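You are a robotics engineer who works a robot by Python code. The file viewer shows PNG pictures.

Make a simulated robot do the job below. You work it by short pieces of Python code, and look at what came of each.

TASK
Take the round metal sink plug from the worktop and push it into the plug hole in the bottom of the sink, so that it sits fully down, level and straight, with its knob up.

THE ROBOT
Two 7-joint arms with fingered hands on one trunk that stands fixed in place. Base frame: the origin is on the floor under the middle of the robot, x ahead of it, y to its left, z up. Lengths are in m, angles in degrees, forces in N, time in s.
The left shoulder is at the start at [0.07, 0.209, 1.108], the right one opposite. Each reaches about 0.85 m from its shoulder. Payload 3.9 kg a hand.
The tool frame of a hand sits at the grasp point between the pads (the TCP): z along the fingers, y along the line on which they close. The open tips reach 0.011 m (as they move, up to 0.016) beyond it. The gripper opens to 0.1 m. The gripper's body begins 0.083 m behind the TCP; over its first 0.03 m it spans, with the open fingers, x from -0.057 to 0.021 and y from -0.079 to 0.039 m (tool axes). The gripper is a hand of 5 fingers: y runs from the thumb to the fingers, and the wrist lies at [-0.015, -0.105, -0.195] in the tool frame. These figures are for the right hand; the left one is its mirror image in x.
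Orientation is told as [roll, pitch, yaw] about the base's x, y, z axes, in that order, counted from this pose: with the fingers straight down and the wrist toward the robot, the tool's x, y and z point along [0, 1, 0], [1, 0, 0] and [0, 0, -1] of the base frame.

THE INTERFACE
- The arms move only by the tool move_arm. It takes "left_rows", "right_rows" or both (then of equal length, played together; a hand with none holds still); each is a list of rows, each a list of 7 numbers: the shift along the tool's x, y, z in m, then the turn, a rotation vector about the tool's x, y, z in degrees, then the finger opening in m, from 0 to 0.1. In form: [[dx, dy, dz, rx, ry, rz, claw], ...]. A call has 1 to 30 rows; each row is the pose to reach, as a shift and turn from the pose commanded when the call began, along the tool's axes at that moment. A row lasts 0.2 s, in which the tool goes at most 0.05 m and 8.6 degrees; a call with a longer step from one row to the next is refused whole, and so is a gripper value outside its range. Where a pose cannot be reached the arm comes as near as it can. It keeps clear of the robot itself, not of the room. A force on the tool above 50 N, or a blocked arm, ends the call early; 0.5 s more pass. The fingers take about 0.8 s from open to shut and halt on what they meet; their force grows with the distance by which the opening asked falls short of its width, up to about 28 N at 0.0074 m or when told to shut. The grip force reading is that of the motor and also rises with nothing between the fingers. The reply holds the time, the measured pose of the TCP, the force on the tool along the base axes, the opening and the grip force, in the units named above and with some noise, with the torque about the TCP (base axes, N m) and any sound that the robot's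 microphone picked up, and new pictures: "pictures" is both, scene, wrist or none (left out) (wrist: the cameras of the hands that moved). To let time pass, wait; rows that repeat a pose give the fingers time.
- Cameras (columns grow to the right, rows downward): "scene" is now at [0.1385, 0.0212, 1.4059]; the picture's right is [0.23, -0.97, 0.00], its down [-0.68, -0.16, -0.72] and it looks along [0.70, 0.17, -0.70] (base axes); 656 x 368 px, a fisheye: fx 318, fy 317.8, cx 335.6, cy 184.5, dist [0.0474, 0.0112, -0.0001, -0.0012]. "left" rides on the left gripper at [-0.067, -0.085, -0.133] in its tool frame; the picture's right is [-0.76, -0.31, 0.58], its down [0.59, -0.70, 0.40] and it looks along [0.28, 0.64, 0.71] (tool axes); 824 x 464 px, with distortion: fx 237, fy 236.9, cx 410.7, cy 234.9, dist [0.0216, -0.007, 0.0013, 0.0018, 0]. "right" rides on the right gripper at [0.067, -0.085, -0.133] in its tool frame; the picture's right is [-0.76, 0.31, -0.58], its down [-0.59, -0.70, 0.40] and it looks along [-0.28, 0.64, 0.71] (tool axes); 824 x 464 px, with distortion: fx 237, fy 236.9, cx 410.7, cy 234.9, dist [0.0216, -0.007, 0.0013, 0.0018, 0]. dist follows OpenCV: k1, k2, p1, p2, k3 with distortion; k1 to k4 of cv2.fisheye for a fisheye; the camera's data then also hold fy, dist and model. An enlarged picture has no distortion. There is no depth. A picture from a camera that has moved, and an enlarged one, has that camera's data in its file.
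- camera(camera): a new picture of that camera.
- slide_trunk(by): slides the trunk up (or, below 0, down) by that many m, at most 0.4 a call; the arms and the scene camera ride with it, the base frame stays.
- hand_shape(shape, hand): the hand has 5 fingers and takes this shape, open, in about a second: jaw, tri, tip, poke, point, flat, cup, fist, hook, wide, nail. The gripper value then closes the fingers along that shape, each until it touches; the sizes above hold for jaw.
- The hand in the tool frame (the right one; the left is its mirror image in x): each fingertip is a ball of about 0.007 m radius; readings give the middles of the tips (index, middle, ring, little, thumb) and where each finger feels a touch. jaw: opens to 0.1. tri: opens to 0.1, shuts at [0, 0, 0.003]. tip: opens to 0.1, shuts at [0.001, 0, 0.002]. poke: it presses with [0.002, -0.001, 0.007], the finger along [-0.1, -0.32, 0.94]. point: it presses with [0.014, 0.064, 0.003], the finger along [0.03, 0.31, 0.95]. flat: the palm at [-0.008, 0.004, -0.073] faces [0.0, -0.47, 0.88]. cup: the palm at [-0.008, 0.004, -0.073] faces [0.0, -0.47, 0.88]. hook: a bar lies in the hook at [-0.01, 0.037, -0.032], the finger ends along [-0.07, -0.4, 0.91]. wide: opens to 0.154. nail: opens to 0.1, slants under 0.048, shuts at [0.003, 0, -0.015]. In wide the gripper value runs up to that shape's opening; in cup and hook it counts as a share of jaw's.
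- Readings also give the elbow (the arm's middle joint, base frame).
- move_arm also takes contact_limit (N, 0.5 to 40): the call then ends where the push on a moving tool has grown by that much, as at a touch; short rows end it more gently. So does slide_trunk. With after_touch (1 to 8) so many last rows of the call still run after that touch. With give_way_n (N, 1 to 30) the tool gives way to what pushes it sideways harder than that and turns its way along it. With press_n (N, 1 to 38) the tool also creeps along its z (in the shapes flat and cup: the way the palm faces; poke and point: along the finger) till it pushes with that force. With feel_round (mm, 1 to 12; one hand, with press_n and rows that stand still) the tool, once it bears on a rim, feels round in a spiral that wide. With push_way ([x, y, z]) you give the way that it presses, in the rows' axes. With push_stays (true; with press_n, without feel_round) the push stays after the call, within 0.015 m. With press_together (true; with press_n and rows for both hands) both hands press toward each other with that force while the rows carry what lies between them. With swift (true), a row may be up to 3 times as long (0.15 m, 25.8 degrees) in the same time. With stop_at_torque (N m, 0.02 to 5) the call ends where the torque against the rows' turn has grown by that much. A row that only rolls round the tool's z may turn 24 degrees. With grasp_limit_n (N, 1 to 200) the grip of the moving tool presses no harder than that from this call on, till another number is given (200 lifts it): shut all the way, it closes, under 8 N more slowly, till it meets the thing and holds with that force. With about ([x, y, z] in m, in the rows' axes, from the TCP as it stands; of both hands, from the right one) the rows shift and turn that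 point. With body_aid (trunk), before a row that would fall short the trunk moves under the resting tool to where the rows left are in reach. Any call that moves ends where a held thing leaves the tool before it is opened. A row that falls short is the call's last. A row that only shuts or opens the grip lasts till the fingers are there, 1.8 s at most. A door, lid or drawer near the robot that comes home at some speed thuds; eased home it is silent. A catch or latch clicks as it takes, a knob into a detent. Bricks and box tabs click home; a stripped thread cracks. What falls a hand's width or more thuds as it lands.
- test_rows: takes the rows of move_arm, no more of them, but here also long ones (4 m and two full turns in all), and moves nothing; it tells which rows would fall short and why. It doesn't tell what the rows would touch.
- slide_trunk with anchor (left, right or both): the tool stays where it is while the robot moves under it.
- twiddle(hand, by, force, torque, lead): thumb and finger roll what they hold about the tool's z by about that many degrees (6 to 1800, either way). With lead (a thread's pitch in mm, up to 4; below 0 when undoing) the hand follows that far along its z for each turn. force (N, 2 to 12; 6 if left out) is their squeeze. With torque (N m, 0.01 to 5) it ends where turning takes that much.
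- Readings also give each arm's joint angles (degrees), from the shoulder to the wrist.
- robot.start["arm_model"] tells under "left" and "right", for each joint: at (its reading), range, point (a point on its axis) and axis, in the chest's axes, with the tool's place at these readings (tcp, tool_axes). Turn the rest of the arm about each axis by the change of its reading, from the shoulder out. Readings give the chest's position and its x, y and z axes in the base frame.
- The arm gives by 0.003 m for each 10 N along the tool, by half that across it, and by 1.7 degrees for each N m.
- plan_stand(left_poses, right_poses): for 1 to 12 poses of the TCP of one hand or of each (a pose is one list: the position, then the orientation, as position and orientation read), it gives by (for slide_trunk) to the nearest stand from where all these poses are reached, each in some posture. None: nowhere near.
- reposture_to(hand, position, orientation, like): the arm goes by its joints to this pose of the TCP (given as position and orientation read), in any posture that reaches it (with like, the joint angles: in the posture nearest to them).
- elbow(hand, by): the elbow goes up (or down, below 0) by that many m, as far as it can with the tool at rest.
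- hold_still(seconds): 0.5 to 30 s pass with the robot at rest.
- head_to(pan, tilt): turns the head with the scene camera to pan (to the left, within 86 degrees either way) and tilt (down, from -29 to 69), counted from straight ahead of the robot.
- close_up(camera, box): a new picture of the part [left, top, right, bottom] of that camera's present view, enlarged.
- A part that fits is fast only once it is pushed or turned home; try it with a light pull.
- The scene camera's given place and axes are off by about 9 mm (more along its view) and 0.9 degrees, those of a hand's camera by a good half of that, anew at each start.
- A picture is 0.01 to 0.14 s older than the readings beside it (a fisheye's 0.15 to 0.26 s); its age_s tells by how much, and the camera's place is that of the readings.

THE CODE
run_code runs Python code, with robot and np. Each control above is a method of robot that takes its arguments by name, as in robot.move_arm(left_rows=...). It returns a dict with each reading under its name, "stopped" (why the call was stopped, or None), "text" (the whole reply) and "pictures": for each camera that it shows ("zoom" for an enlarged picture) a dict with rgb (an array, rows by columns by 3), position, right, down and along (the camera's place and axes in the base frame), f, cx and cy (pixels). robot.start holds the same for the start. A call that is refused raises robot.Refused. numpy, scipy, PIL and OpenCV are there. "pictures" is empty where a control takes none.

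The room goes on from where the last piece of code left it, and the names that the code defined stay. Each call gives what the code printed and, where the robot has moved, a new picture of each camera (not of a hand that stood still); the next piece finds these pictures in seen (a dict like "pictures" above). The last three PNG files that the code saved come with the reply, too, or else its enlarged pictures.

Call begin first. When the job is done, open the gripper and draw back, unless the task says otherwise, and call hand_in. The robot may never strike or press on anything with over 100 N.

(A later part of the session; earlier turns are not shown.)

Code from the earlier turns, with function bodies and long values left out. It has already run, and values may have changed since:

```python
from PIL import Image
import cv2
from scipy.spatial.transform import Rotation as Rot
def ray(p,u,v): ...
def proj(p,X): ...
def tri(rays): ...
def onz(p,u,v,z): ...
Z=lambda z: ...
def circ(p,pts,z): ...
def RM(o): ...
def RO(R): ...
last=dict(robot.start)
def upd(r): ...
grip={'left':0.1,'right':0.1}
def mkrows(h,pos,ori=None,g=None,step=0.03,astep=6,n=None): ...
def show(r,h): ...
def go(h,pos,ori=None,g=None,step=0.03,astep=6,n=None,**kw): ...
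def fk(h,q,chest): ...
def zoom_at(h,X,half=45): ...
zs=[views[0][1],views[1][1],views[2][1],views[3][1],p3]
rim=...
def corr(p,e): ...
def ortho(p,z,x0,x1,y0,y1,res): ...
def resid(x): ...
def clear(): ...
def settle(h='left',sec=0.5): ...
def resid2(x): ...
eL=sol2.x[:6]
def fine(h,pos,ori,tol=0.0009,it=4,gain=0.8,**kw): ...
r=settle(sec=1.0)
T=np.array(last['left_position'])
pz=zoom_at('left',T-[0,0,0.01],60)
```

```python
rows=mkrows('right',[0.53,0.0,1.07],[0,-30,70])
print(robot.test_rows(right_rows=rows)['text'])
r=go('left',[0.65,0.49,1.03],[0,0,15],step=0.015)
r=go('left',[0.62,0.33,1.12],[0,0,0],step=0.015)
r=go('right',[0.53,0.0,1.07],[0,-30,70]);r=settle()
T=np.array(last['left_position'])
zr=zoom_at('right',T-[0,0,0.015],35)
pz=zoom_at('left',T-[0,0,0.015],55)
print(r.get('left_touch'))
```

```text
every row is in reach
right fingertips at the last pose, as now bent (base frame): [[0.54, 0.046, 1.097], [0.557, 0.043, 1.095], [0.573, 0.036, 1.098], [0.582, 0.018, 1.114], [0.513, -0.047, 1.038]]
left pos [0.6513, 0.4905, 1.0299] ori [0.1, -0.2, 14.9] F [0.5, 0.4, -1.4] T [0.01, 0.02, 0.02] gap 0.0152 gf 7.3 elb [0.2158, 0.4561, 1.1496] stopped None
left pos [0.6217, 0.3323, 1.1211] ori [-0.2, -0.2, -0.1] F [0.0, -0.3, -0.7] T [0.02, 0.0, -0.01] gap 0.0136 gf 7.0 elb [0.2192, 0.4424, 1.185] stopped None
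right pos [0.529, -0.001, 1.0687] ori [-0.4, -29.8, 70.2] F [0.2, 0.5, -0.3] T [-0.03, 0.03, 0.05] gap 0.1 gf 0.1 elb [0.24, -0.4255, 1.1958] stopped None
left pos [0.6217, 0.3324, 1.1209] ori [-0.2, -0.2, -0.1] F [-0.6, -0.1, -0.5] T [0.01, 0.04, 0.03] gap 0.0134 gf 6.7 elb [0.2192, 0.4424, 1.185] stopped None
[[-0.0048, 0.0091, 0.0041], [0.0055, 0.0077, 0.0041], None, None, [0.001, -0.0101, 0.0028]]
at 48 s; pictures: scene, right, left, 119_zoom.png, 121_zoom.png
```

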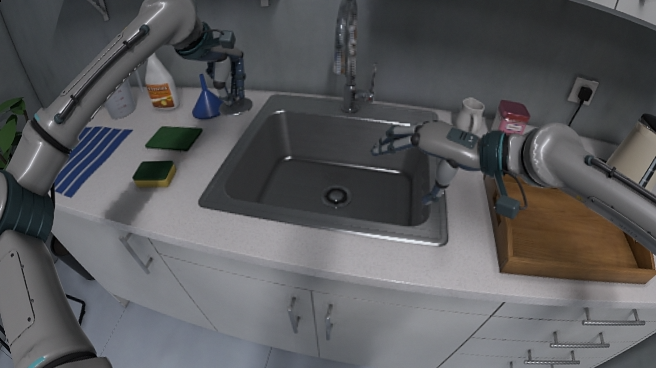

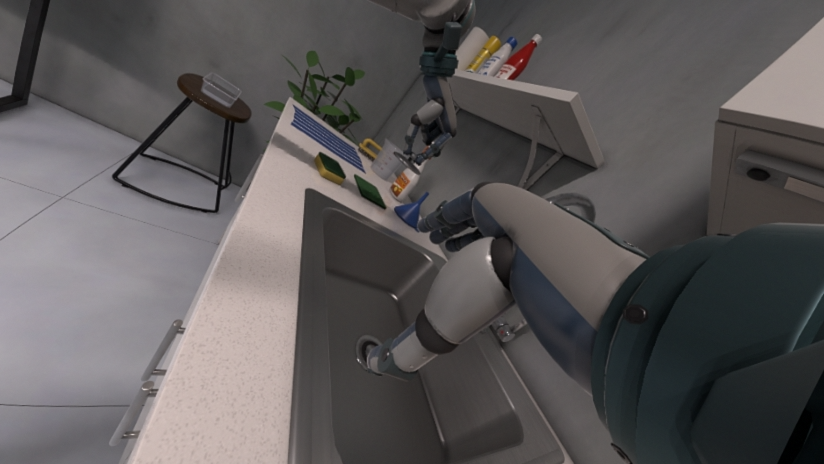

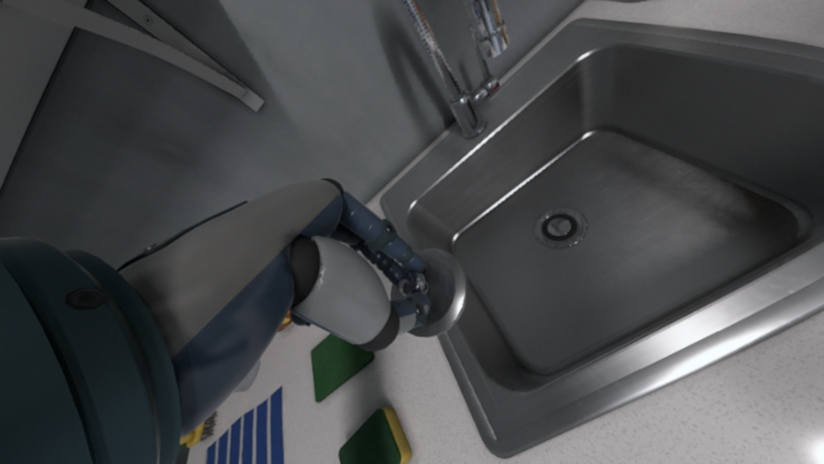

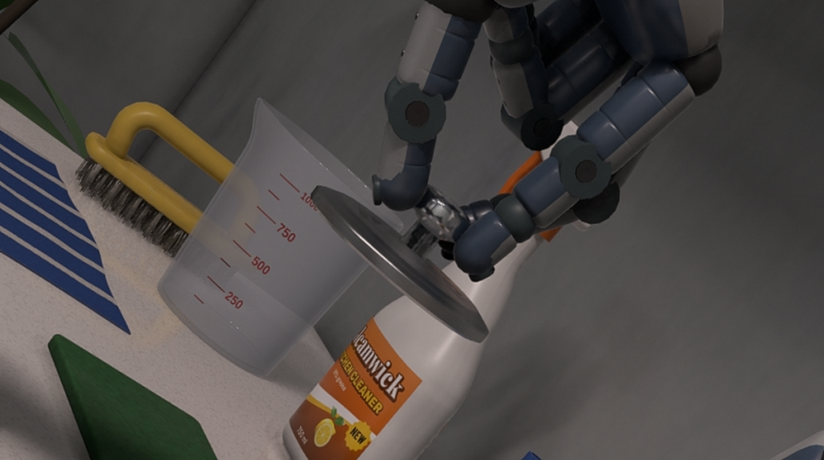

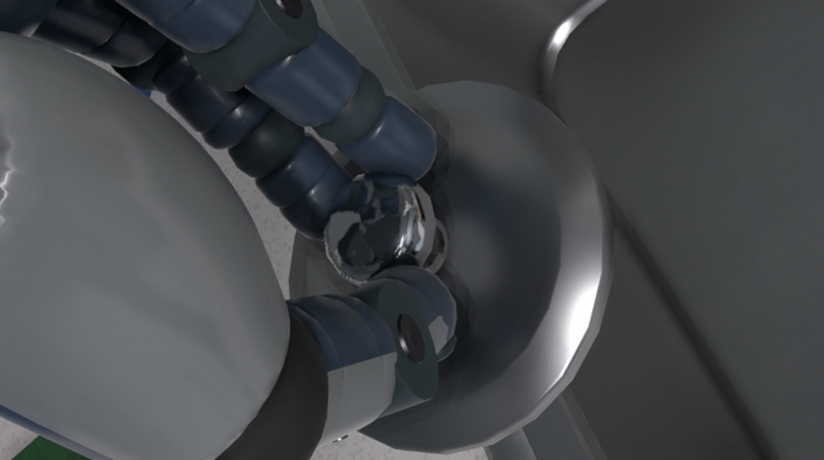

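```python
from scipy.optimize import least_squares
def circ3(c,ab,r,n=180,dz=0):
    R=Rot.from_rotvec([ab[0],ab[1],0]).as_matrix()
    t=np.linspace(0,2*np.pi,n,endpoint=False)
    return c+(np.c_[r*np.cos(t),r*np.sin(t),np.full(n,dz)])@R.T
def curve_d(uv,pts):
    out=[]
    A=uv;B=np.roll(uv,-1,0)
    for p in pts:
        p=np.array(p,float);t=np.clip(((p-A)*(B-A)).sum(1)/((B-A)**2).sum(1),0,1)
        out.append(np.linalg.norm(A+t[:,None]*(B-A)-p,axis=1).min())
    return out
zc=Z(robot.close_up(camera='right',box=[388,140,432,184]))
def upright(p,X,size=0.1,N=800):
    o=np.array(p['position']);a=X-o;D=np.linalg.norm(a);a/=D
    r_=np.cross(a,[0,0,1.]);r_/=np.linalg.norm(r_);d_=np.cross(a,r_)
    g=(np.arange(N)-N/2)*size/N
    U,V=np.meshgrid(g,g)
    P=X+U.reshape(-1,1)*r_+V.reshape(-1,1)*d_
    uv=proj(p,P).reshape(N,N,2).astype(np.float32)
    im=cv2.remap(np.ascontiguousarray(p['rgb']),uv[...,0],uv[...,1],cv2.INTER_CUBIC)
    return dict(rgb=im,position=o,right=r_,down=d_,along=a,f=D*N/size,cx=N/2,cy=N/2)
up=upright(zc,T-[0,0,0.015]);print(up['along'])
im=np.clip(up['rgb']*1.6,0,255).astype(np.uint8)
Image.fromarray(im).save('u.png')
```

```text
[ 0.4174601   0.90565878 -0.07422424]
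at 48 s; pictures: u.png
```

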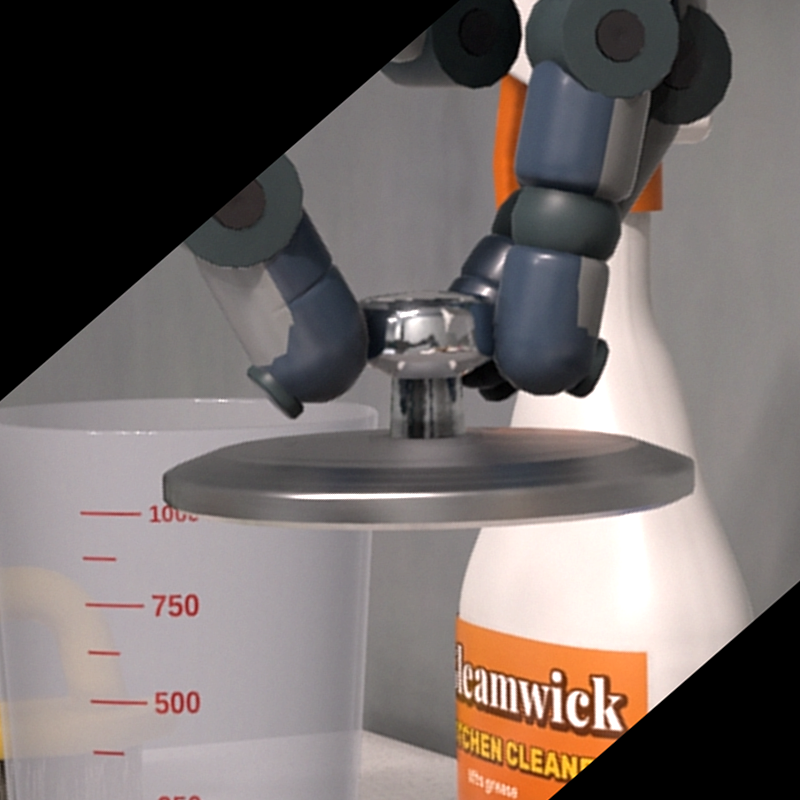

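```python
def hull(p,c,ab,r,h=0.004):
    uv=proj(p,np.vstack([circ3(c,ab,r,dz=h/2),circ3(c,ab,r,dz=-h/2)]))
    idx=cv2.convexHull(uv.astype(np.float32),returnPoints=False).ravel()
    return uv[idx]
def sdist(H,pts):
    d=np.array(curve_d(H,pts))
    sg=np.array([-1 if cv2.pointPolygonTest(H.astype(np.float32),(float(u),float(v)),False)>0 else 1 for u,v in pts])
    return d*sg
def f0(x):
    out=[]
    for z,pts in zip(zs,rim): out+=list(sdist(hull(corr(z,eL),x[:3],(0,0),x[3]),pts))
    return out
s0=least_squares(f0,[0.6585,0.496,0.9145,0.0335],diff_step=1e-4,x_scale=0.001);print(s0.x.round(4),np.std(s0.fun))
Rp=s0.x[3]
ptsL=[(420,88),(470,80),(530,98),(575,140),(603,195),(613,265),(600,330),(570,380),(520,425),(460,450),(410,452),(365,437),(289,290),(293,245)]
ptsR=[(165,505),(693,487),(300,524),(420,527),(560,517),(163,485),(694,468)]
qL=corr(pz[1],eL)
def f1(x):
    c=x[:3];ab=x[3:5]-1
    u2=dict(up);u2['position']=up['position']+x[5:8]-1
    return np.r_[sdist(hull(qL,c,ab,Rp),ptsL)/1.5,sdist(hull(u2,c,ab,Rp),ptsR)/1.5,(x[5:8]-1)/0.005,(c[2]-(T[2]-0.0192))/0.001]
s1=least_squares(f1,np.r_[T-[0,0,0.019],1.04,0.99,1,1,1],diff_step=1e-5,x_scale=[.001]*3+[.01]*2+[.001]*3)
print(s1.x[:3]-T,np.degrees(s1.x[3:5]-1),s1.x[5:]-1,s1.fun.round(1))
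Rt=RM(last['left_orientation'])
c_tool=Rt.T@(s1.x[:3]-T);n_tool=Rt.T@Rot.from_rotvec([*(s1.x[3:5]-1),0]).apply([0,0,1]);print(c_tool,n_tool)
```

```text
[0.6582 0.4955 0.9148 0.0333] 3.5090880849134765
[-0.00237767 -0.00064587 -0.01966958] [-0.38532013 -1.24674559] [-0.00671918 -0.00156349  0.00563529] [-0.1  0.6  0.8 -1.  -1.   0.7  1.5 -0.2 -1.8 -0.9  1.3  1.1 -0.8 -0.7
 -0.5 -0.6 -0.1  1.4 -0.9  0.1  0.3 -1.3 -0.3  1.1 -0.5]
[-0.00058138 -0.00244518  0.01966331] [ 0.00319651 -0.01827976 -0.9998278 ]
at 48 s; pictures: none, as the robot has not moved
```

```python
r=go('right',[0.62,-0.09,1.08],[0,0,55])
oriD=[0.6,1.2,-5]
def tcp_for(c,ori=None): return np.array(c)-RM(oriD if ori is None else ori)@c_tool
r=go('left',[0.66,0.22,1.0],oriD,step=0.015);print(r.get('left_touch'))
r=go('left',[0.72,0.18,0.88],oriD,step=0.015);print(r.get('left_touch'))
r=go('left',tcp_for([0.7667,0.160,0.795]),oriD,step=0.01);r=settle();clear();print(r.get('left_touch'))
T=np.array(last['left_position'])
pz=zoom_at('left',T-[0,0,0.04],75)
zr=zoom_at('right',[0.767,0.16,0.765],40)
```

```text
right pos [0.6204, -0.0892, 1.0825] ori [0.3, -0.1, 55.1] F [0.7, 0.1, 0.6] T [0.01, 0.05, 0.0] gap 0.1 gf 0.1 elb [0.2737, -0.3401, 1.2643] stopped None
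left pos [0.6584, 0.2189, 0.9994] ori [0.7, 1.4, -4.8] F [-0.5, -0.3, -0.7] T [-0.01, -0.02, 0.0] gap 0.0133 gf 6.5 elb [0.2703, 0.4119, 1.1603] stopped None
[[-0.0053, 0.0088, 0.0042], [0.0057, 0.0087, 0.0042], None, None, [-0.0004, -0.0109, 0.0032]]
left pos [0.7178, 0.1808, 0.8811] ori [0.7, 1.1, -5.2] F [0.8, -0.4, -0.8] T [0.0, 0.01, 0.0] gap 0.0132 gf 7.4 elb [0.3219, 0.3526, 1.1189] stopped None
[[-0.0053, 0.0088, 0.0036], [0.0064, 0.0078, 0.0039], None, None, [0.0003, -0.0104, 0.0022]]
left pos [0.7703, 0.1578, 0.8144] ori [0.3, 1.2, -5.0] F [-0.4, 0.0, -0.4] T [0.0, 0.03, 0.0] gap 0.013 gf 6.7 elb [0.3533, 0.2768, 1.0707] stopped None
left pos [0.7704, 0.1579, 0.8147] ori [0.4, 1.2, -4.9] F [0.5, -0.7, -0.7] T [0.03, -0.02, 0.0] gap 0.013 gf 6.7 elb [0.3473, 0.2709, 1.0703] stopped None
q [86.0, 18.5, 78.3, 40.0, -82.3, -52.4, 36.6] chest [-0.0006, -0.0003, 1.0986] wrist [0.67  0.18  1.011] forearm at rim [0.555 0.213 1.033]
[[-0.0053, 0.0096, 0.0032], [0.0063, 0.0086, 0.0044], None, None, [0.001, -0.0102, 0.0028]]
at 58 s; pictures: scene, right, left, 130_zoom.png, 132_zoom.png
```

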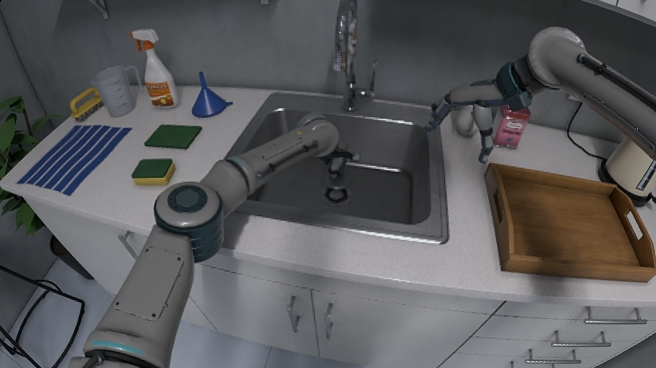

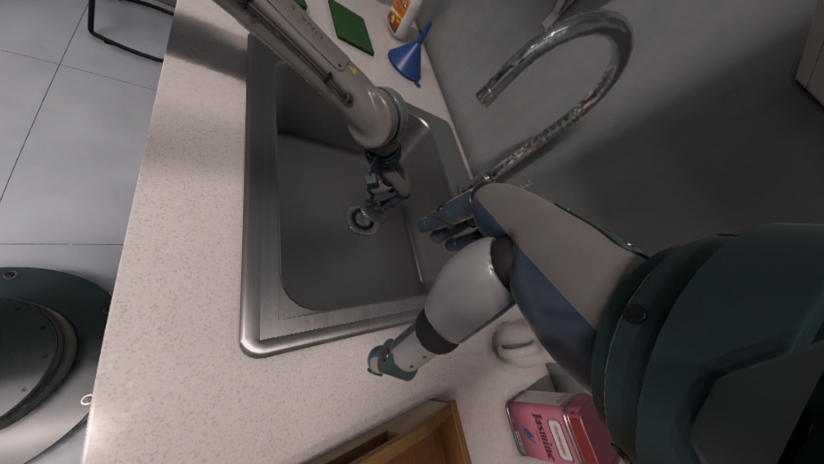

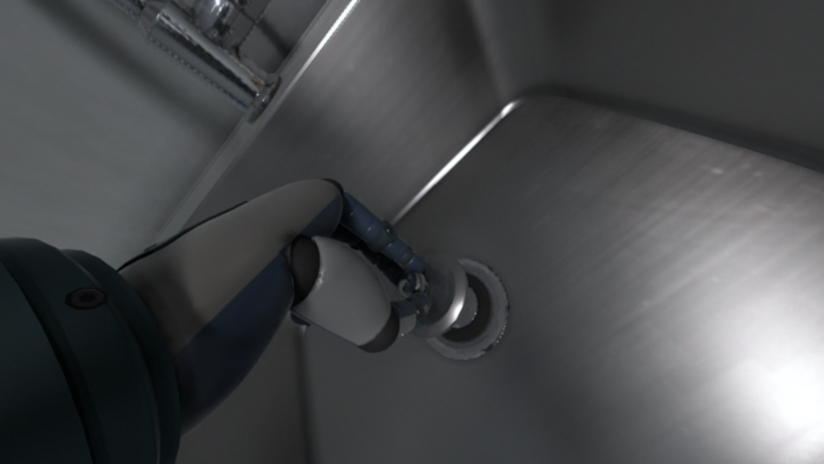

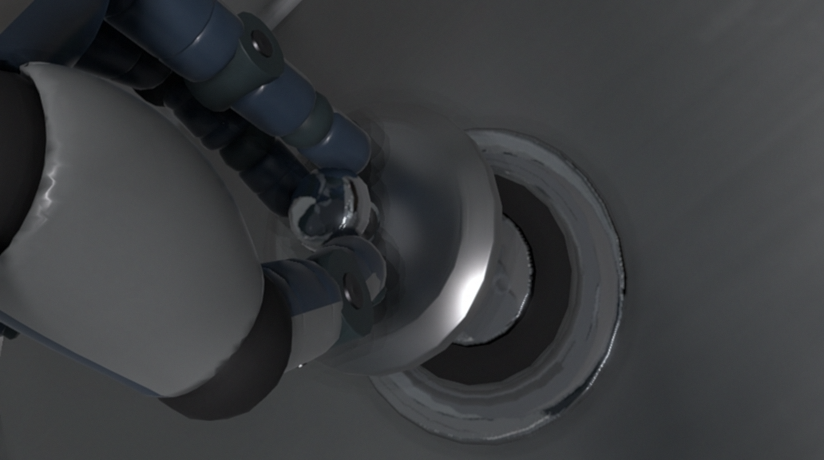

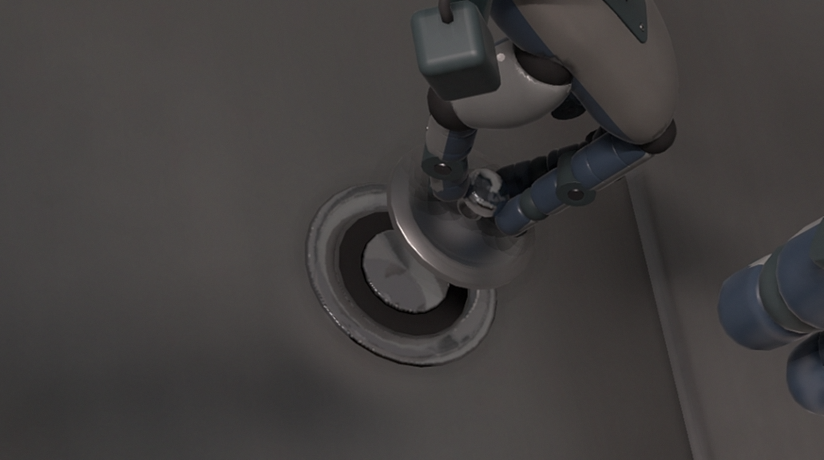

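```python
r=upd(robot.slide_trunk(by=-0.03,contact_limit=5));show(r,'left');clear()
r=go('left',tcp_for([0.7667,0.160,0.756]),oriD,step=0.003,contact_limit=3)
fine('left',tcp_for([0.7667,0.160,0.756]),oriD,contact_limit=3)
r=settle();clear();print(r.get('left_touch'))
T=np.array(last['left_position'])
pz=zoom_at('left',T-[0,0,0.025],70)
zr=zoom_at('right',[0.767,0.16,0.75],30)
def bright(p,g=0.6):
    a=p['rgb'].astype(float);lo,hi=np.percentile(a,0.5),np.percentile(a,98)
    return (np.clip((a-lo)/(hi-lo),0,1)**0.9*255).astype(np.uint8)
Image.fromarray(bright(pz[1])).save('a.png');Image.fromarray(bright(zr[1])).save('b.png')
```

```text
left pos [0.7708, 0.1593, 0.7842] ori [0.4, 1.2, -4.9] F [-0.2, 0.3, -0.6] T [0.01, 0.02, 0.01] gap 0.0134 gf 7.4 elb [0.3517, 0.273, 1.0427] stopped None
q [85.8, 18.3, 78.3, 39.7, -82.4, -52.2, 36.4] chest [0.001, 0.0008, 1.0693] wrist [0.672 0.181 0.98 ] forearm at rim [0.555 0.214 1.003]
left pos [0.7687, 0.1586, 0.7752] ori [0.4, 1.2, -4.9] F [0.1, 0.3, 0.3] T [0.0, 0.02, -0.02] gap 0.0134 gf 6.8 elb [0.3508, 0.2725, 1.0426] stopped None
left pos [0.7698, 0.1614, 0.7756] ori [0.4, 1.2, -4.9] F [-0.3, -1.4, -0.5] T [-0.02, 0.0, -0.04] gap 0.0134 gf 7.5 elb [0.3502, 0.2727, 1.0378] stopped None
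left pos [0.7706, 0.1593, 0.776] ori [0.4, 1.2, -4.9] F [-0.3, -0.1, -0.9] T [0.03, 0.02, 0.04] gap 0.0134 gf 7.6 elb [0.3505, 0.2712, 1.039] stopped None
left pos [0.769, 0.1595, 0.7751] ori [0.4, 1.2, -4.9] F [0.5, -0.2, -1.0] T [0.0, 0.04, -0.02] gap 0.0134 gf 6.5 elb [0.3493, 0.2732, 1.0403] stopped None
left pos [0.7691, 0.1596, 0.775] ori [0.4, 1.2, -4.9] F [0.7, -0.1, -0.9] T [0.04, -0.01, 0.0] gap 0.0136 gf 7.1 elb [0.3493, 0.2732, 1.0403] stopped None
q [85.3, 18.7, 77.6, 40.2, -82.7, -51.1, 36.6] chest [0.0009, 0.0006, 1.0693] wrist [0.67  0.183 0.972] forearm at rim [0.555 0.216 0.996]
[[-0.0066, 0.0089, 0.0034], [0.006, 0.0082, 0.003], None, None, [0.0002, -0.0091, 0.0026]]
at 64 s; pictures: scene, right, left, a.png, b.png
```

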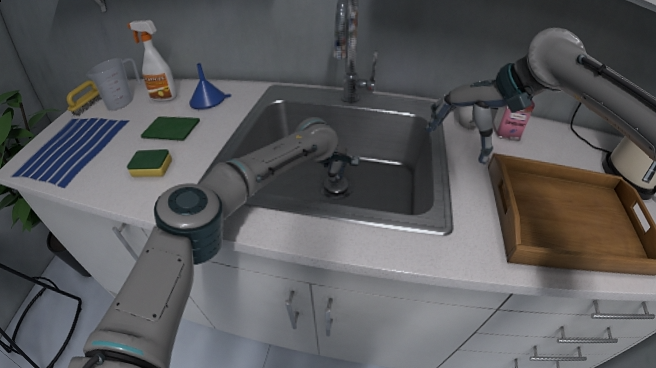

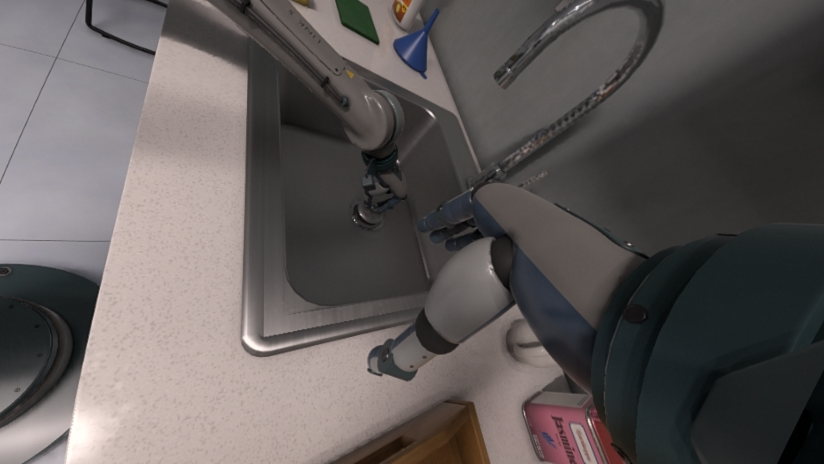

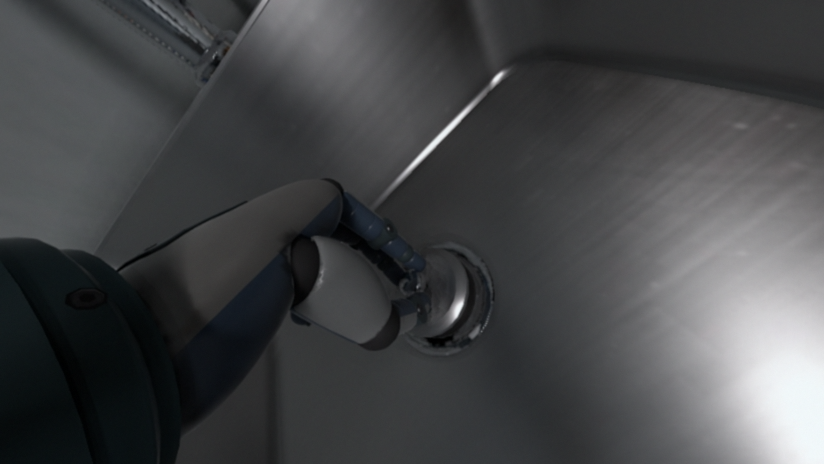

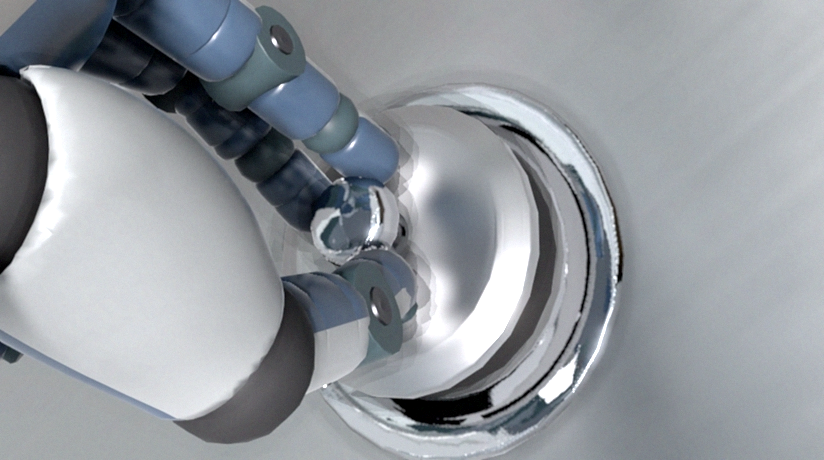

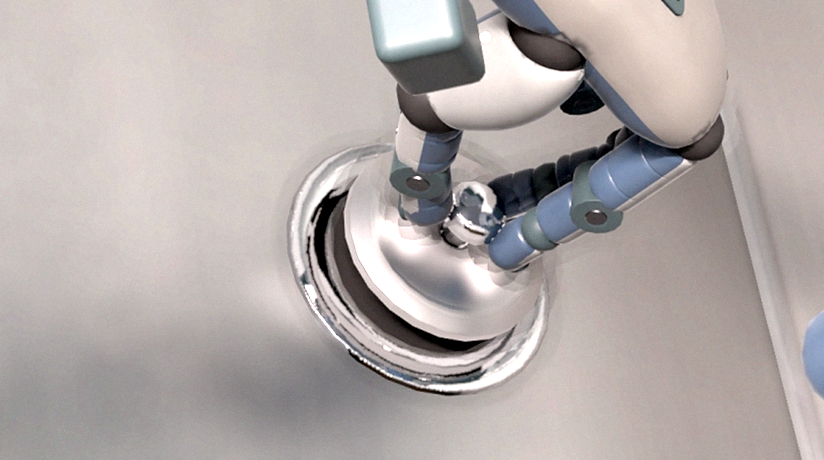

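```python
def fitxy(p,pts,z,r,h=0.0,ab=(0,0)):
    f=lambda x:sdist(hull(p,np.r_[x,z],ab,r,max(h,1e-5)),pts)
    s_=least_squares(f,[0.767,0.16],diff_step=1e-4,x_scale=0.001)
    return s_.x.round(4),np.std(s_.fun).round(1)
qL=corr(pz[1],eL);zp=T[2]-0.0197
print('L plug',fitxy(qL,[(420,106),(470,115),(505,145),(530,185),(539,240),(530,295),(505,345),(460,385),(410,399),(360,394)],zp,Rp,0.004))
print('L ring',fitxy(qL,[(420,92),(475,83),(540,103),(590,155),(618,225),(621,290),(600,355),(555,415),(500,452),(380,450),(335,410)],0.7415,0.0451))
print('L dark',fitxy(qL,[(548,200),(555,245),(545,300),(520,345),(490,375)],0.7424,0.0307))
qR=zr[1]
print('R plug',fitxy(qR,[(360,175),(344,215),(352,255),(385,300),(425,330),(470,341),(510,330)],zp,Rp,0.004))
print('R ring',fitxy(qR,[(380,144),(320,163),(290,215),(297,285),(345,350),(400,383),(455,393),(515,374),(546,325)],0.7415,0.0451))
print('model',T+RM(last['left_orientation'])@c_tool)
```

```text
L plug (array([0.767 , 0.1611]), np.float64(1.6))
L ring (array([0.7659, 0.1599]), np.float64(1.7))
L dark (array([0.7664, 0.1594]), np.float64(1.8))
R plug (array([0.7747, 0.1552]), np.float64(0.9))
R ring (array([0.773 , 0.1537]), np.float64(1.6))
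model [0.76621599 0.15940152 0.75538863]
at 64 s; pictures: none, as the robot has not moved
```

```python
p=np.array(last['left_position'])
r=go('left',p+[-0.0004,-0.0003,-0.018],None,step=0.001,contact_limit=2.5)
r=settle();print(r['left_mean force'],r.get('left_touch'));clear()
T=np.array(last['left_position'])
pz=zoom_at('left',T-[0,0,0.022],70)
zr=zoom_at('right',[0.767,0.16,0.75],30)
Image.fromarray(bright(pz[1])).save('a.png');Image.fromarray(bright(zr[1])).save('b.png')
```

```text
left pos [0.7681, 0.1596, 0.7637] ori [0.4, 1.1, -4.9] F [0.6, 0.2, 0.7] T [-0.04, 0.0, 0.05] gap 0.0132 gf 8.6 elb [0.3499, 0.2713, 1.0365] stopped stopped in row 17 (left hand): the force on the tool changed by as much as was asked; the commanded pose now lies on the row's line, as far along as the tool got
left pos [0.7681, 0.1597, 0.7637] ori [0.4, 1.2, -4.9] F [0.2, -0.6, 0.1] T [-0.01, -0.01, 0.01] gap 0.0134 gf 9.1 elb [0.3499, 0.2713, 1.0365] stopped None
[0.37, -0.4, 0.62] [[-0.0061, 0.0088, 0.0048], [0.0061, 0.0082, 0.0029], None, None, [0.0006, -0.0099, 0.0022]]
q [84.2, 17.7, 77.0, 38.4, -82.5, -49.5, 35.5] chest [0.0007, 0.0006, 1.0693] wrist [0.67  0.183 0.96 ] forearm at rim [0.555 0.214 0.987]
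at 68 s; pictures: scene, left, a.png, b.png
```

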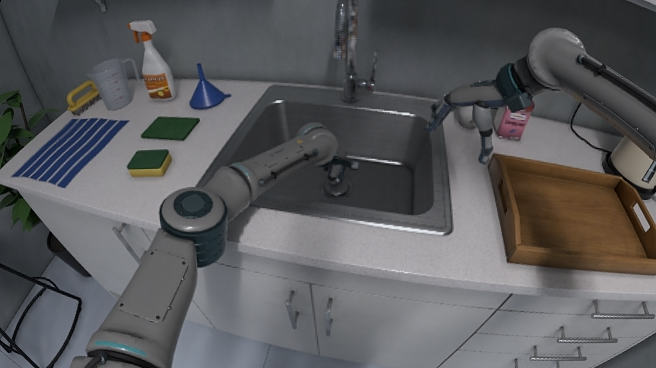

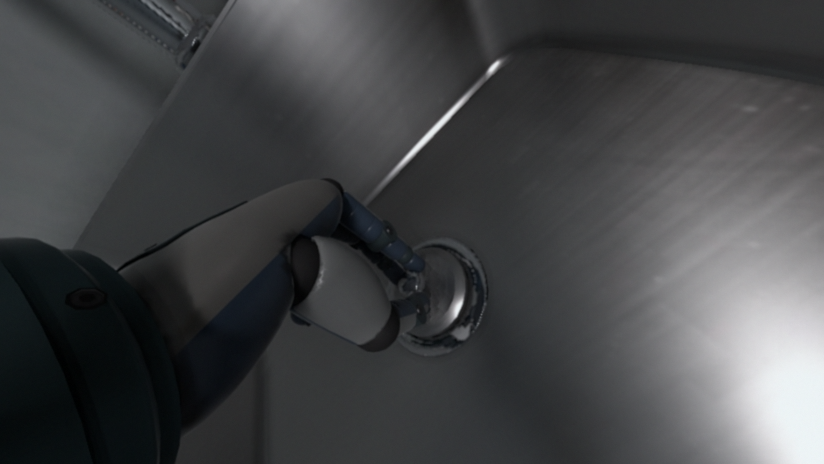

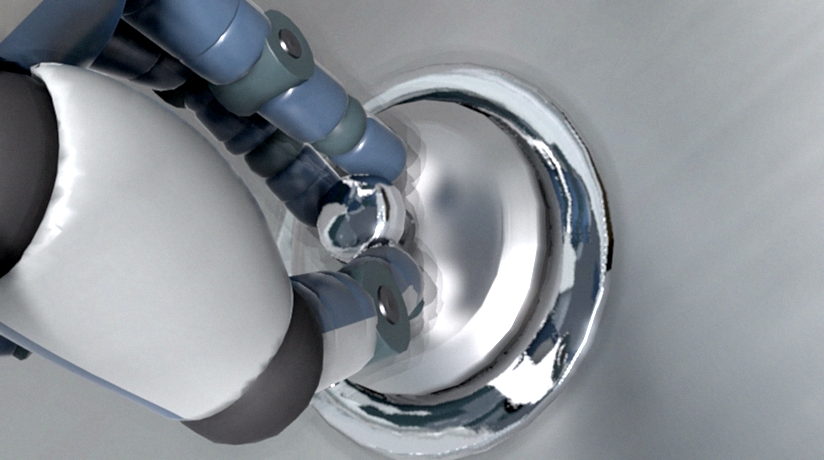

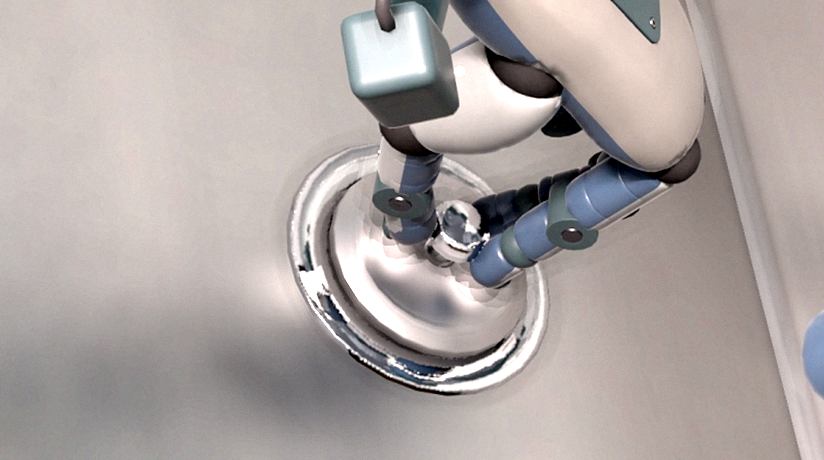

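```python
qL=corr(pz[1],eL);qR=zr[1]
LP=[(425,100),(470,108),(510,137),(537,182),(547,235),(538,290),(513,341),(468,382),(415,396),(370,390)]
LR=[(400,83),(455,63),(520,80),(572,125),(605,195),(612,255),(592,330),(550,395),(495,440),(425,457),(360,443),(318,410)]
RP=[(345,195),(331,230),(338,272),(370,316),(410,346),(455,357),(495,346),(522,315)]
RR=[(375,145),(320,163),(290,215),(297,285),(345,350),(400,383),(455,393),(515,374),(546,325)]
for zp in (0.744,0.746,0.748):
    print(zp,'L plug',fitxy(qL,LP,zp,Rp,0.004),'R plug',fitxy(qR,RP,zp,Rp,0.004))
print('L ring',fitxy(qL,LR,0.7415,0.0451),'R ring',fitxy(qR,RR,0.7415,0.0451))
ims=[]
for q in (qL,qR):
    c=fitxy(q,LR if q is qL else RR,0.7415,0.0451)[0]
    im=ortho(dict(q,rgb=bright(q)),0.743,c[0]-0.055,c[0]+0.055,c[1]-0.055,c[1]+0.055,0.0002)[0]
    cv2.circle(im,(275,275),int(0.0451/0.0002),(255,0,0));cv2.circle(im,(275,275),int(Rp/0.0002),(0,255,0));ims.append(im[:550,:550])
Image.fromarray(np.hstack(ims)).save('o.png')
```

```text
0.744 L plug (array([0.7674, 0.1602]), np.float64(1.3)) R plug (array([0.7753, 0.1555]), np.float64(1.0))
0.746 L plug (array([0.7667, 0.1598]), np.float64(0.7)) R plug (array([0.7742, 0.1544]), np.float64(1.1))
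0.748 L plug (array([0.766 , 0.1594]), np.float64(1.0)) R plug (array([0.7732, 0.1533]), np.float64(1.2))
L ring (array([0.7665, 0.1593]), np.float64(2.2)) R ring (array([0.773 , 0.1538]), np.float64(1.7))
at 68 s; pictures: o.png
```

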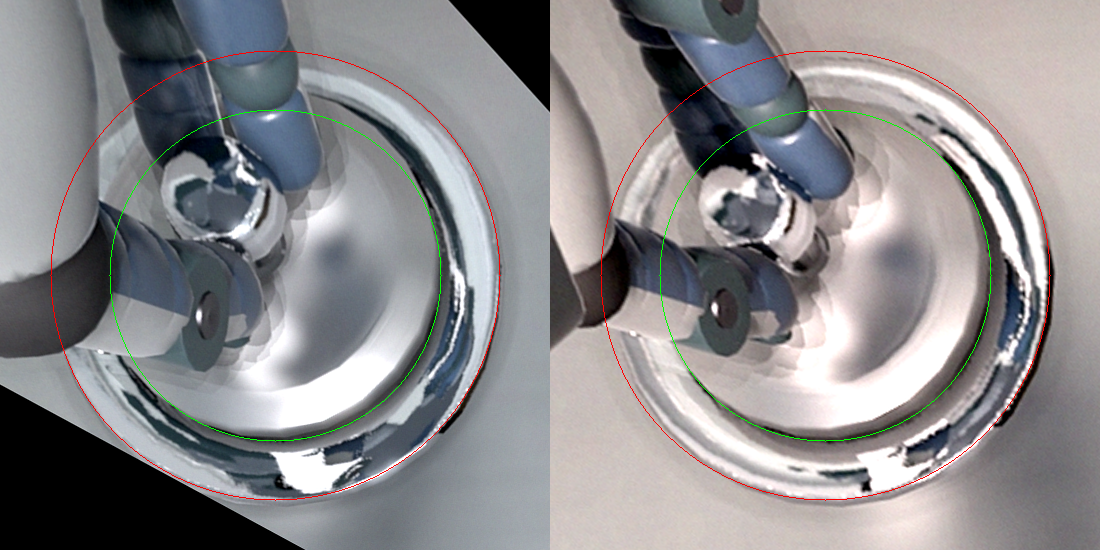

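```python
for F in (4,8):
    r=upd(robot.move_arm(left_rows=[[0,0,0,0,0,0,0.0]]*8,press_n=F));show(r,'left');print(r.get('left_mean force'),r.get('left_touch'),r['left_fingertips'][:2],[l for l in r['text'].split('\n') if 'sound' in l or 'heard' in l])
print(r['text'])
T=np.array(last['left_position'])
pz=zoom_at('left',[0.7665,0.16,0.745],70)
zr=zoom_at('right',[0.767,0.16,0.75],30)
Image.fromarray(bright(pz[1])).save('a.png');Image.fromarray(bright(zr[1])).save('b.png')
```

```text
left pos [0.768, 0.1595, 0.7632] ori [0.4, 1.1, -4.9] F [0.2, 0.5, 3.4] T [0.04, -0.02, 0.0] gap 0.0146 gf 10.1 elb [0.3512, 0.2644, 1.0351] stopped None
[-0.26, -0.1, 2.89] [[-0.0068, 0.0084, 0.0028], [0.0065, 0.0082, 0.0031], None, None, [0.0014, -0.0098, 0.0012]] [[-0.0093, 0.0127, 0.0031], [0.0101, 0.0114, 0.0034]] []
left pos [0.7679, 0.1591, 0.7584] ori [0.4, 1.1, -4.9] F [0.4, 0.4, 4.9] T [-0.04, 0.02, -0.03] gap 0.0142 gf 10.1 elb [0.3499, 0.2679, 1.0327] stopped None
[-0.51, 0.39, 5.69] [[-0.0064, 0.0087, 0.0001], [0.0081, 0.0097, 0.0045], None, None, [0.0008, -0.0109, 0.004]] [[-0.0089, 0.0121, 0.0033], [0.0101, 0.0114, 0.0034]] []
t: 72.0
left_position: [0.7679, 0.1591, 0.7584]
left_orientation: [0.4, 1.1, -4.9]
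left_wrist_force: [0.4, 0.4, 4.9]
left_mean force: [-0.51, 0.39, 5.69]
left_torque: [-0.04, 0.02, -0.03]
left_finger_gap: 0.0142
left_finger_force: 10.1
left_shape: tri
left_fingertips: [[-0.0089, 0.0121, 0.0033], [0.0101, 0.0114, 0.0034], [0.0227, -0.0193, -0.0548], [0.0309, -0.0173, -0.0632], [0.0014, -0.014, 0.002]]
left_touch: [[-0.0064, 0.0087, 0.0001], [0.0081, 0.0097, 0.0045], -, -, [0.0008, -0.0109, 0.004]]
left_joint angles: [83.7, 17.3, 76.8, 37.7, -82.5, -48.9, 35.1]
left_elbow: [0.3499, 0.2679, 1.0327]
right_position: [0.6193, -0.0891, 1.053]
right_orientation: [0.2, -0.2, 55.2]
right_wrist_force: [0.0, 0.4, 0.6]
right_mean force: [0.12, 0.12, -0.19]
right_torque: [0.02, 0.02, 0.01]
right_finger_gap: 0.1
right_finger_force: 0.1
right_shape: jaw
right_fingertips: [[0.0061, 0.0547, -0.0002], [-0.0108, 0.057, 0.0039], [-0.0284, 0.0567, -0.0004], [-0.0434, 0.0527, -0.0214], [-0.0004, -0.0584, 0.0029]]
right_joint angles: [132.4, 31.6, 53.0, 74.8, -18.0, -65.8, -11.2]
right_elbow: [0.271, -0.34, 1.2307]
left joints allow a turn about the tool's z of: [20.0, -40.0]
trunk travel left (down, up): [-0.712, 0.128]
chest position: [-0.0012, 0.0001, 1.07]
chest axes: [[1.0, 0.0, 0.0008], [0.0, 1.0, 0.0001], [-0.0008, -0.0001, 1.0]]
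head pan, tilt: [13.5, 44.3]
at 72 s; pictures: scene, left, a.png, b.png
```

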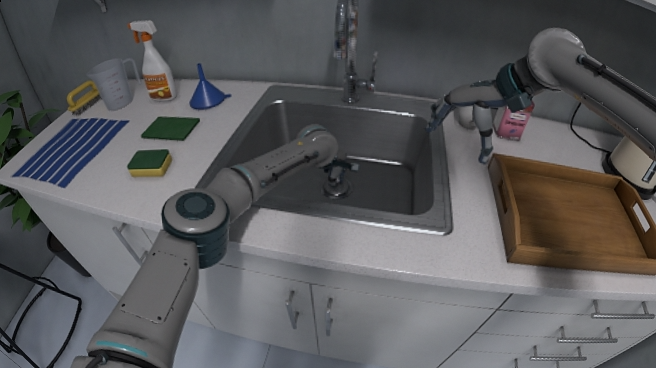

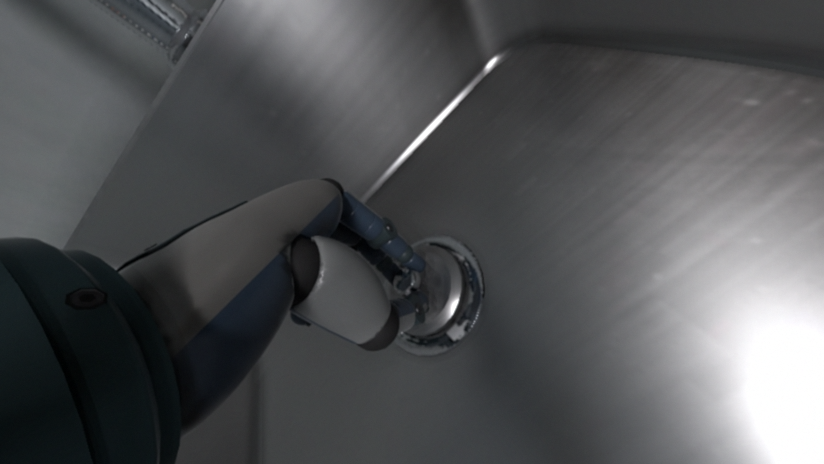

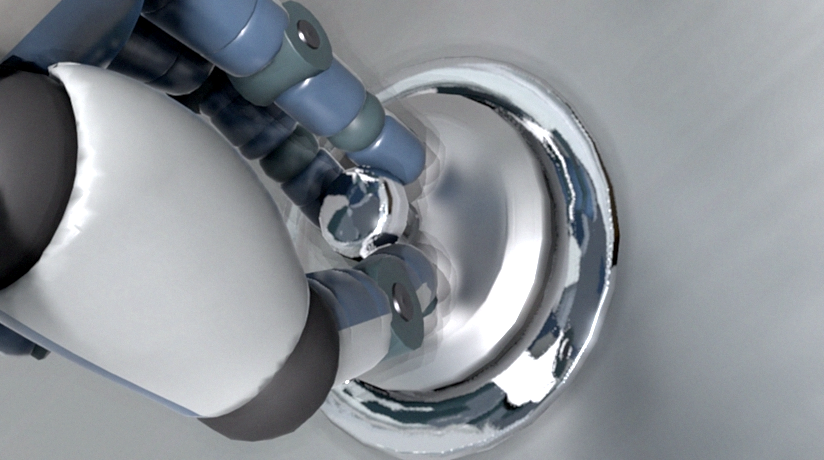

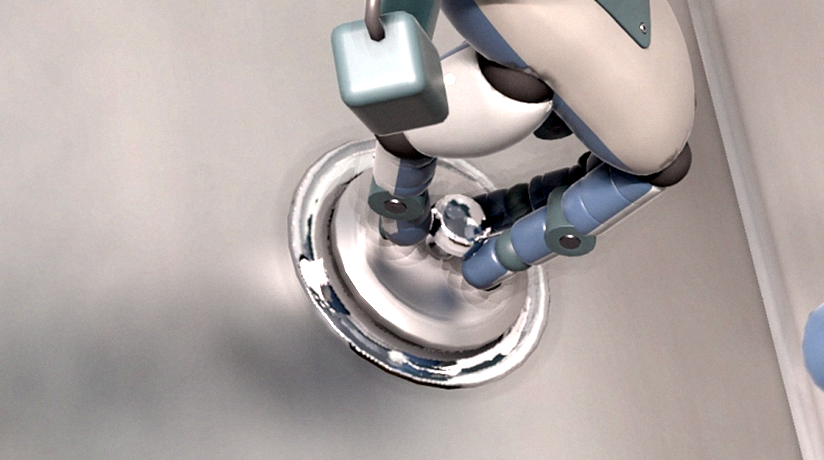

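```python
grip['left']=0.04
r=upd(robot.move_arm(left_rows=[[0,0,-0.001,0,0,0,0.02],[0,0,-0.002,0,0,0,0.03],[0,0,-0.003,0,0,0,0.04],[0,0,-0.003,0,0,0,0.04],[0,0,-0.003,0,0,0,0.04]]));show(r,'left');print(r.get('left_touch'))
p=np.array(last['left_position'])
r=go('left',p+[0,0,0.035],None,step=0.005)
r=go('left',[0.745,0.185,0.81],[0,0,-5],step=0.01,g=0.07);settle()
pzA=zoom_at('left',[0.7665,0.16,0.75],62)
zrA=zoom_at('right',[0.767,0.16,0.75],25)
zsA=zoom_at('scene',[0.767,0.16,0.75],25)
Image.fromarray(bright(pzA[1])).save('a.png');Image.fromarray(bright(zrA[1])).save('b.png');Image.fromarray(bright(zsA[1])).save('c.png')
```

```text
left pos [0.7677, 0.1594, 0.7584] ori [0.4, 1.2, -4.9] F [0.0, 0.0, 0.0] T [0.02, 0.01, 0.02] gap 0.0451 gf 0.2 elb [0.3537, 0.2659, 1.034] stopped None
None
left pos [0.7674, 0.1597, 0.794] ori [0.4, 1.2, -4.9] F [0.9, 0.1, -0.3] T [-0.03, 0.02, -0.03] gap 0.0428 gf 0.0 elb [0.3514, 0.277, 1.052] stopped None
left pos [0.7469, 0.1834, 0.8086] ori [0.2, 0.3, -5.1] F [0.0, 0.5, 0.0] T [-0.03, 0.01, -0.01] gap 0.071 gf 0.0 elb [0.3337, 0.3266, 1.0736] stopped None
left pos [0.7469, 0.1832, 0.8083] ori [0.2, 0.2, -5.0] F [0.6, -0.1, 0.3] T [0.03, 0.01, 0.0] gap 0.071 gf 0.1 elb [0.3337, 0.3266, 1.0736] stopped None
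at 77 s; pictures: scene, left, a.png, b.png, c.png
```

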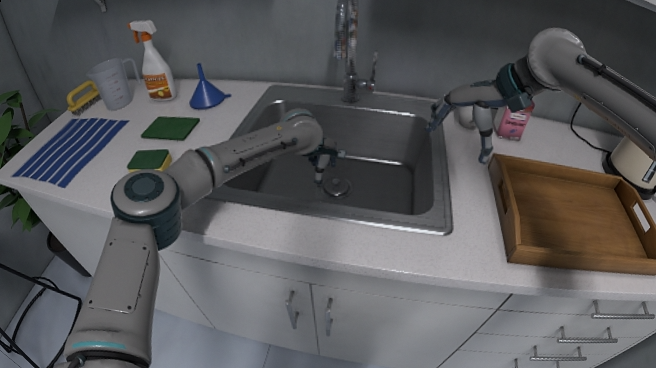

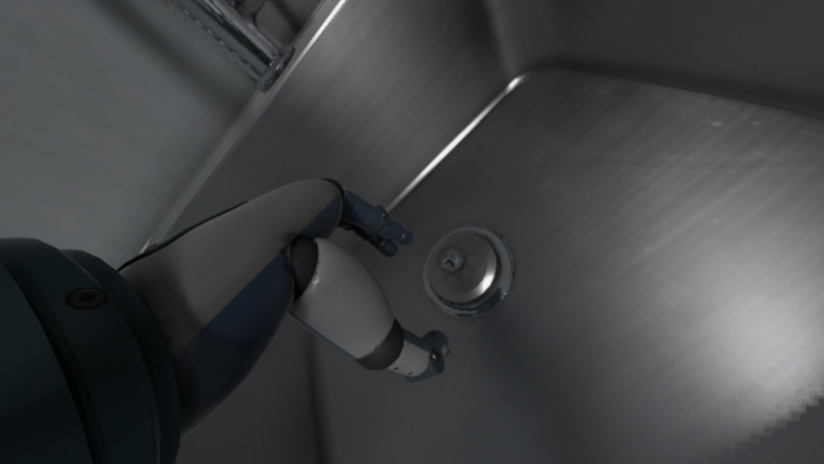

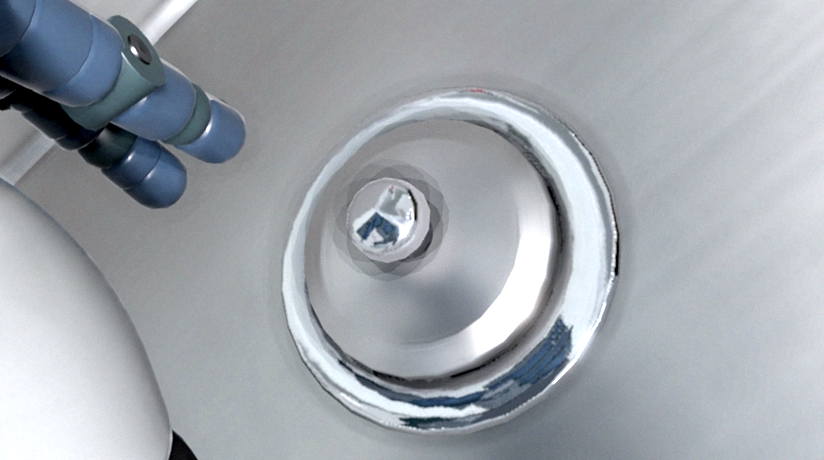

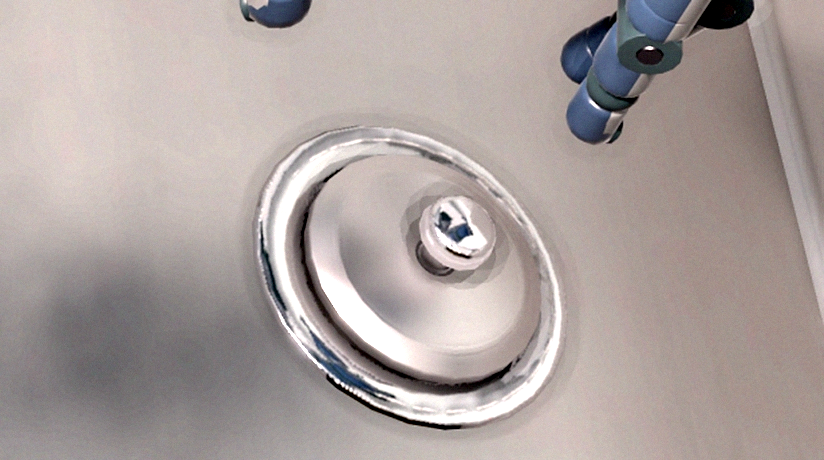

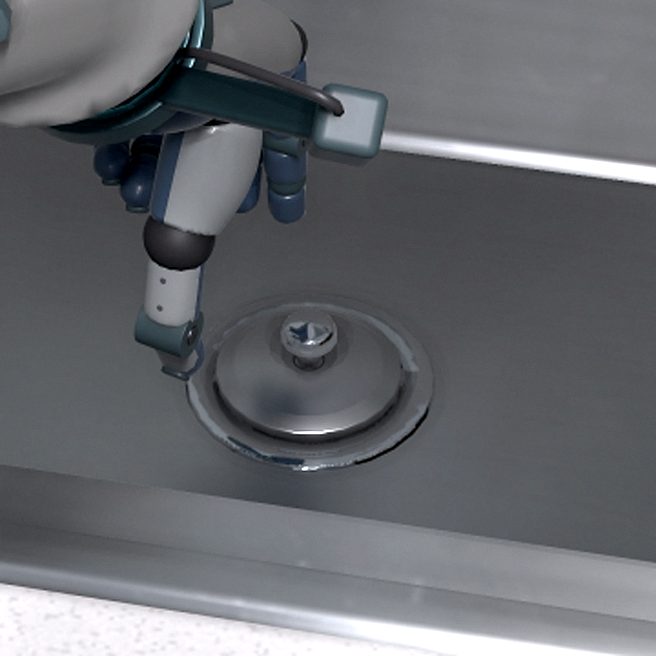

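```python
qL=corr(pzA[1],eL);qR=zrA[1];qS=zsA[1]
LP=[(305,265),(318,320),(360,365),(420,380),(480,362),(530,315),(556,250),(550,195),(515,145),(460,119),(400,124),(345,160),(315,210)]
LR=[(282,280),(300,355),(360,415),(440,434),(520,410),(585,345),(618,255),(605,180),(555,115),(475,87),(400,100),(335,145),(298,205)]
RP=[(305,240),(320,290),(365,345),(420,376),(470,381),(520,355),(541,300),(385,154),(335,172),(312,203)]
RR=[(254,235),(275,310),(330,378),(390,415),(455,429),(520,410),(560,355),(560,285),(525,215),(455,155),(370,126),(305,140),(268,180)]
SP=[(215,375),(240,412),(310,436),(375,415),(403,372),(380,330),(240,332)]
SR=[(186,385),(220,442),(310,471),(400,442),(434,382),(400,322)]
for nm,q,P_,R_ in (('L',qL,LP,LR),('R',qR,RP,RR),('S',qS,SP,SR)):
    c=fitxy(q,R_,0.7415,0.0451)
    print(nm,'ring',c,[ (zp,(fitxy(q,P_,zp,Rp,0.004)[0]-c[0]).round(4)) for zp in (0.744,0.746,0.748)])
r=upd(robot.hand_shape(shape='poke',hand='left'));print(r['left_fingertips'],r['left_finger_gap'])
```

```text
L ring (array([0.7663, 0.1595]), np.float64(1.0)) [(0.744, array([0.0016, 0.001 ])), (0.746, array([0.0007, 0.0007])), (0.748, array([-0.0003,  0.0004]))]
R ring (array([0.7708, 0.1543]), np.float64(1.4)) [(0.744, array([0.0025, 0.002 ])), (0.746, array([0.0015, 0.0008])), (0.748, array([ 0.0004, -0.0004]))]
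S ring (array([0.7516, 0.1652]), np.float64(0.6)) [(0.744, array([0.003 , 0.0008])), (0.746, array([0.0011, 0.0003])), (0.748, array([-0.0008, -0.0001]))]
[[-0.003, 0.0038, 0.0013], [0.0104, -0.0078, -0.0251], [0.0247, -0.0147, -0.0372], [0.0369, -0.0129, -0.0416], [-0.0108, 0.0004, -0.0363]] 0.0
at 79 s; pictures: scene, left
```

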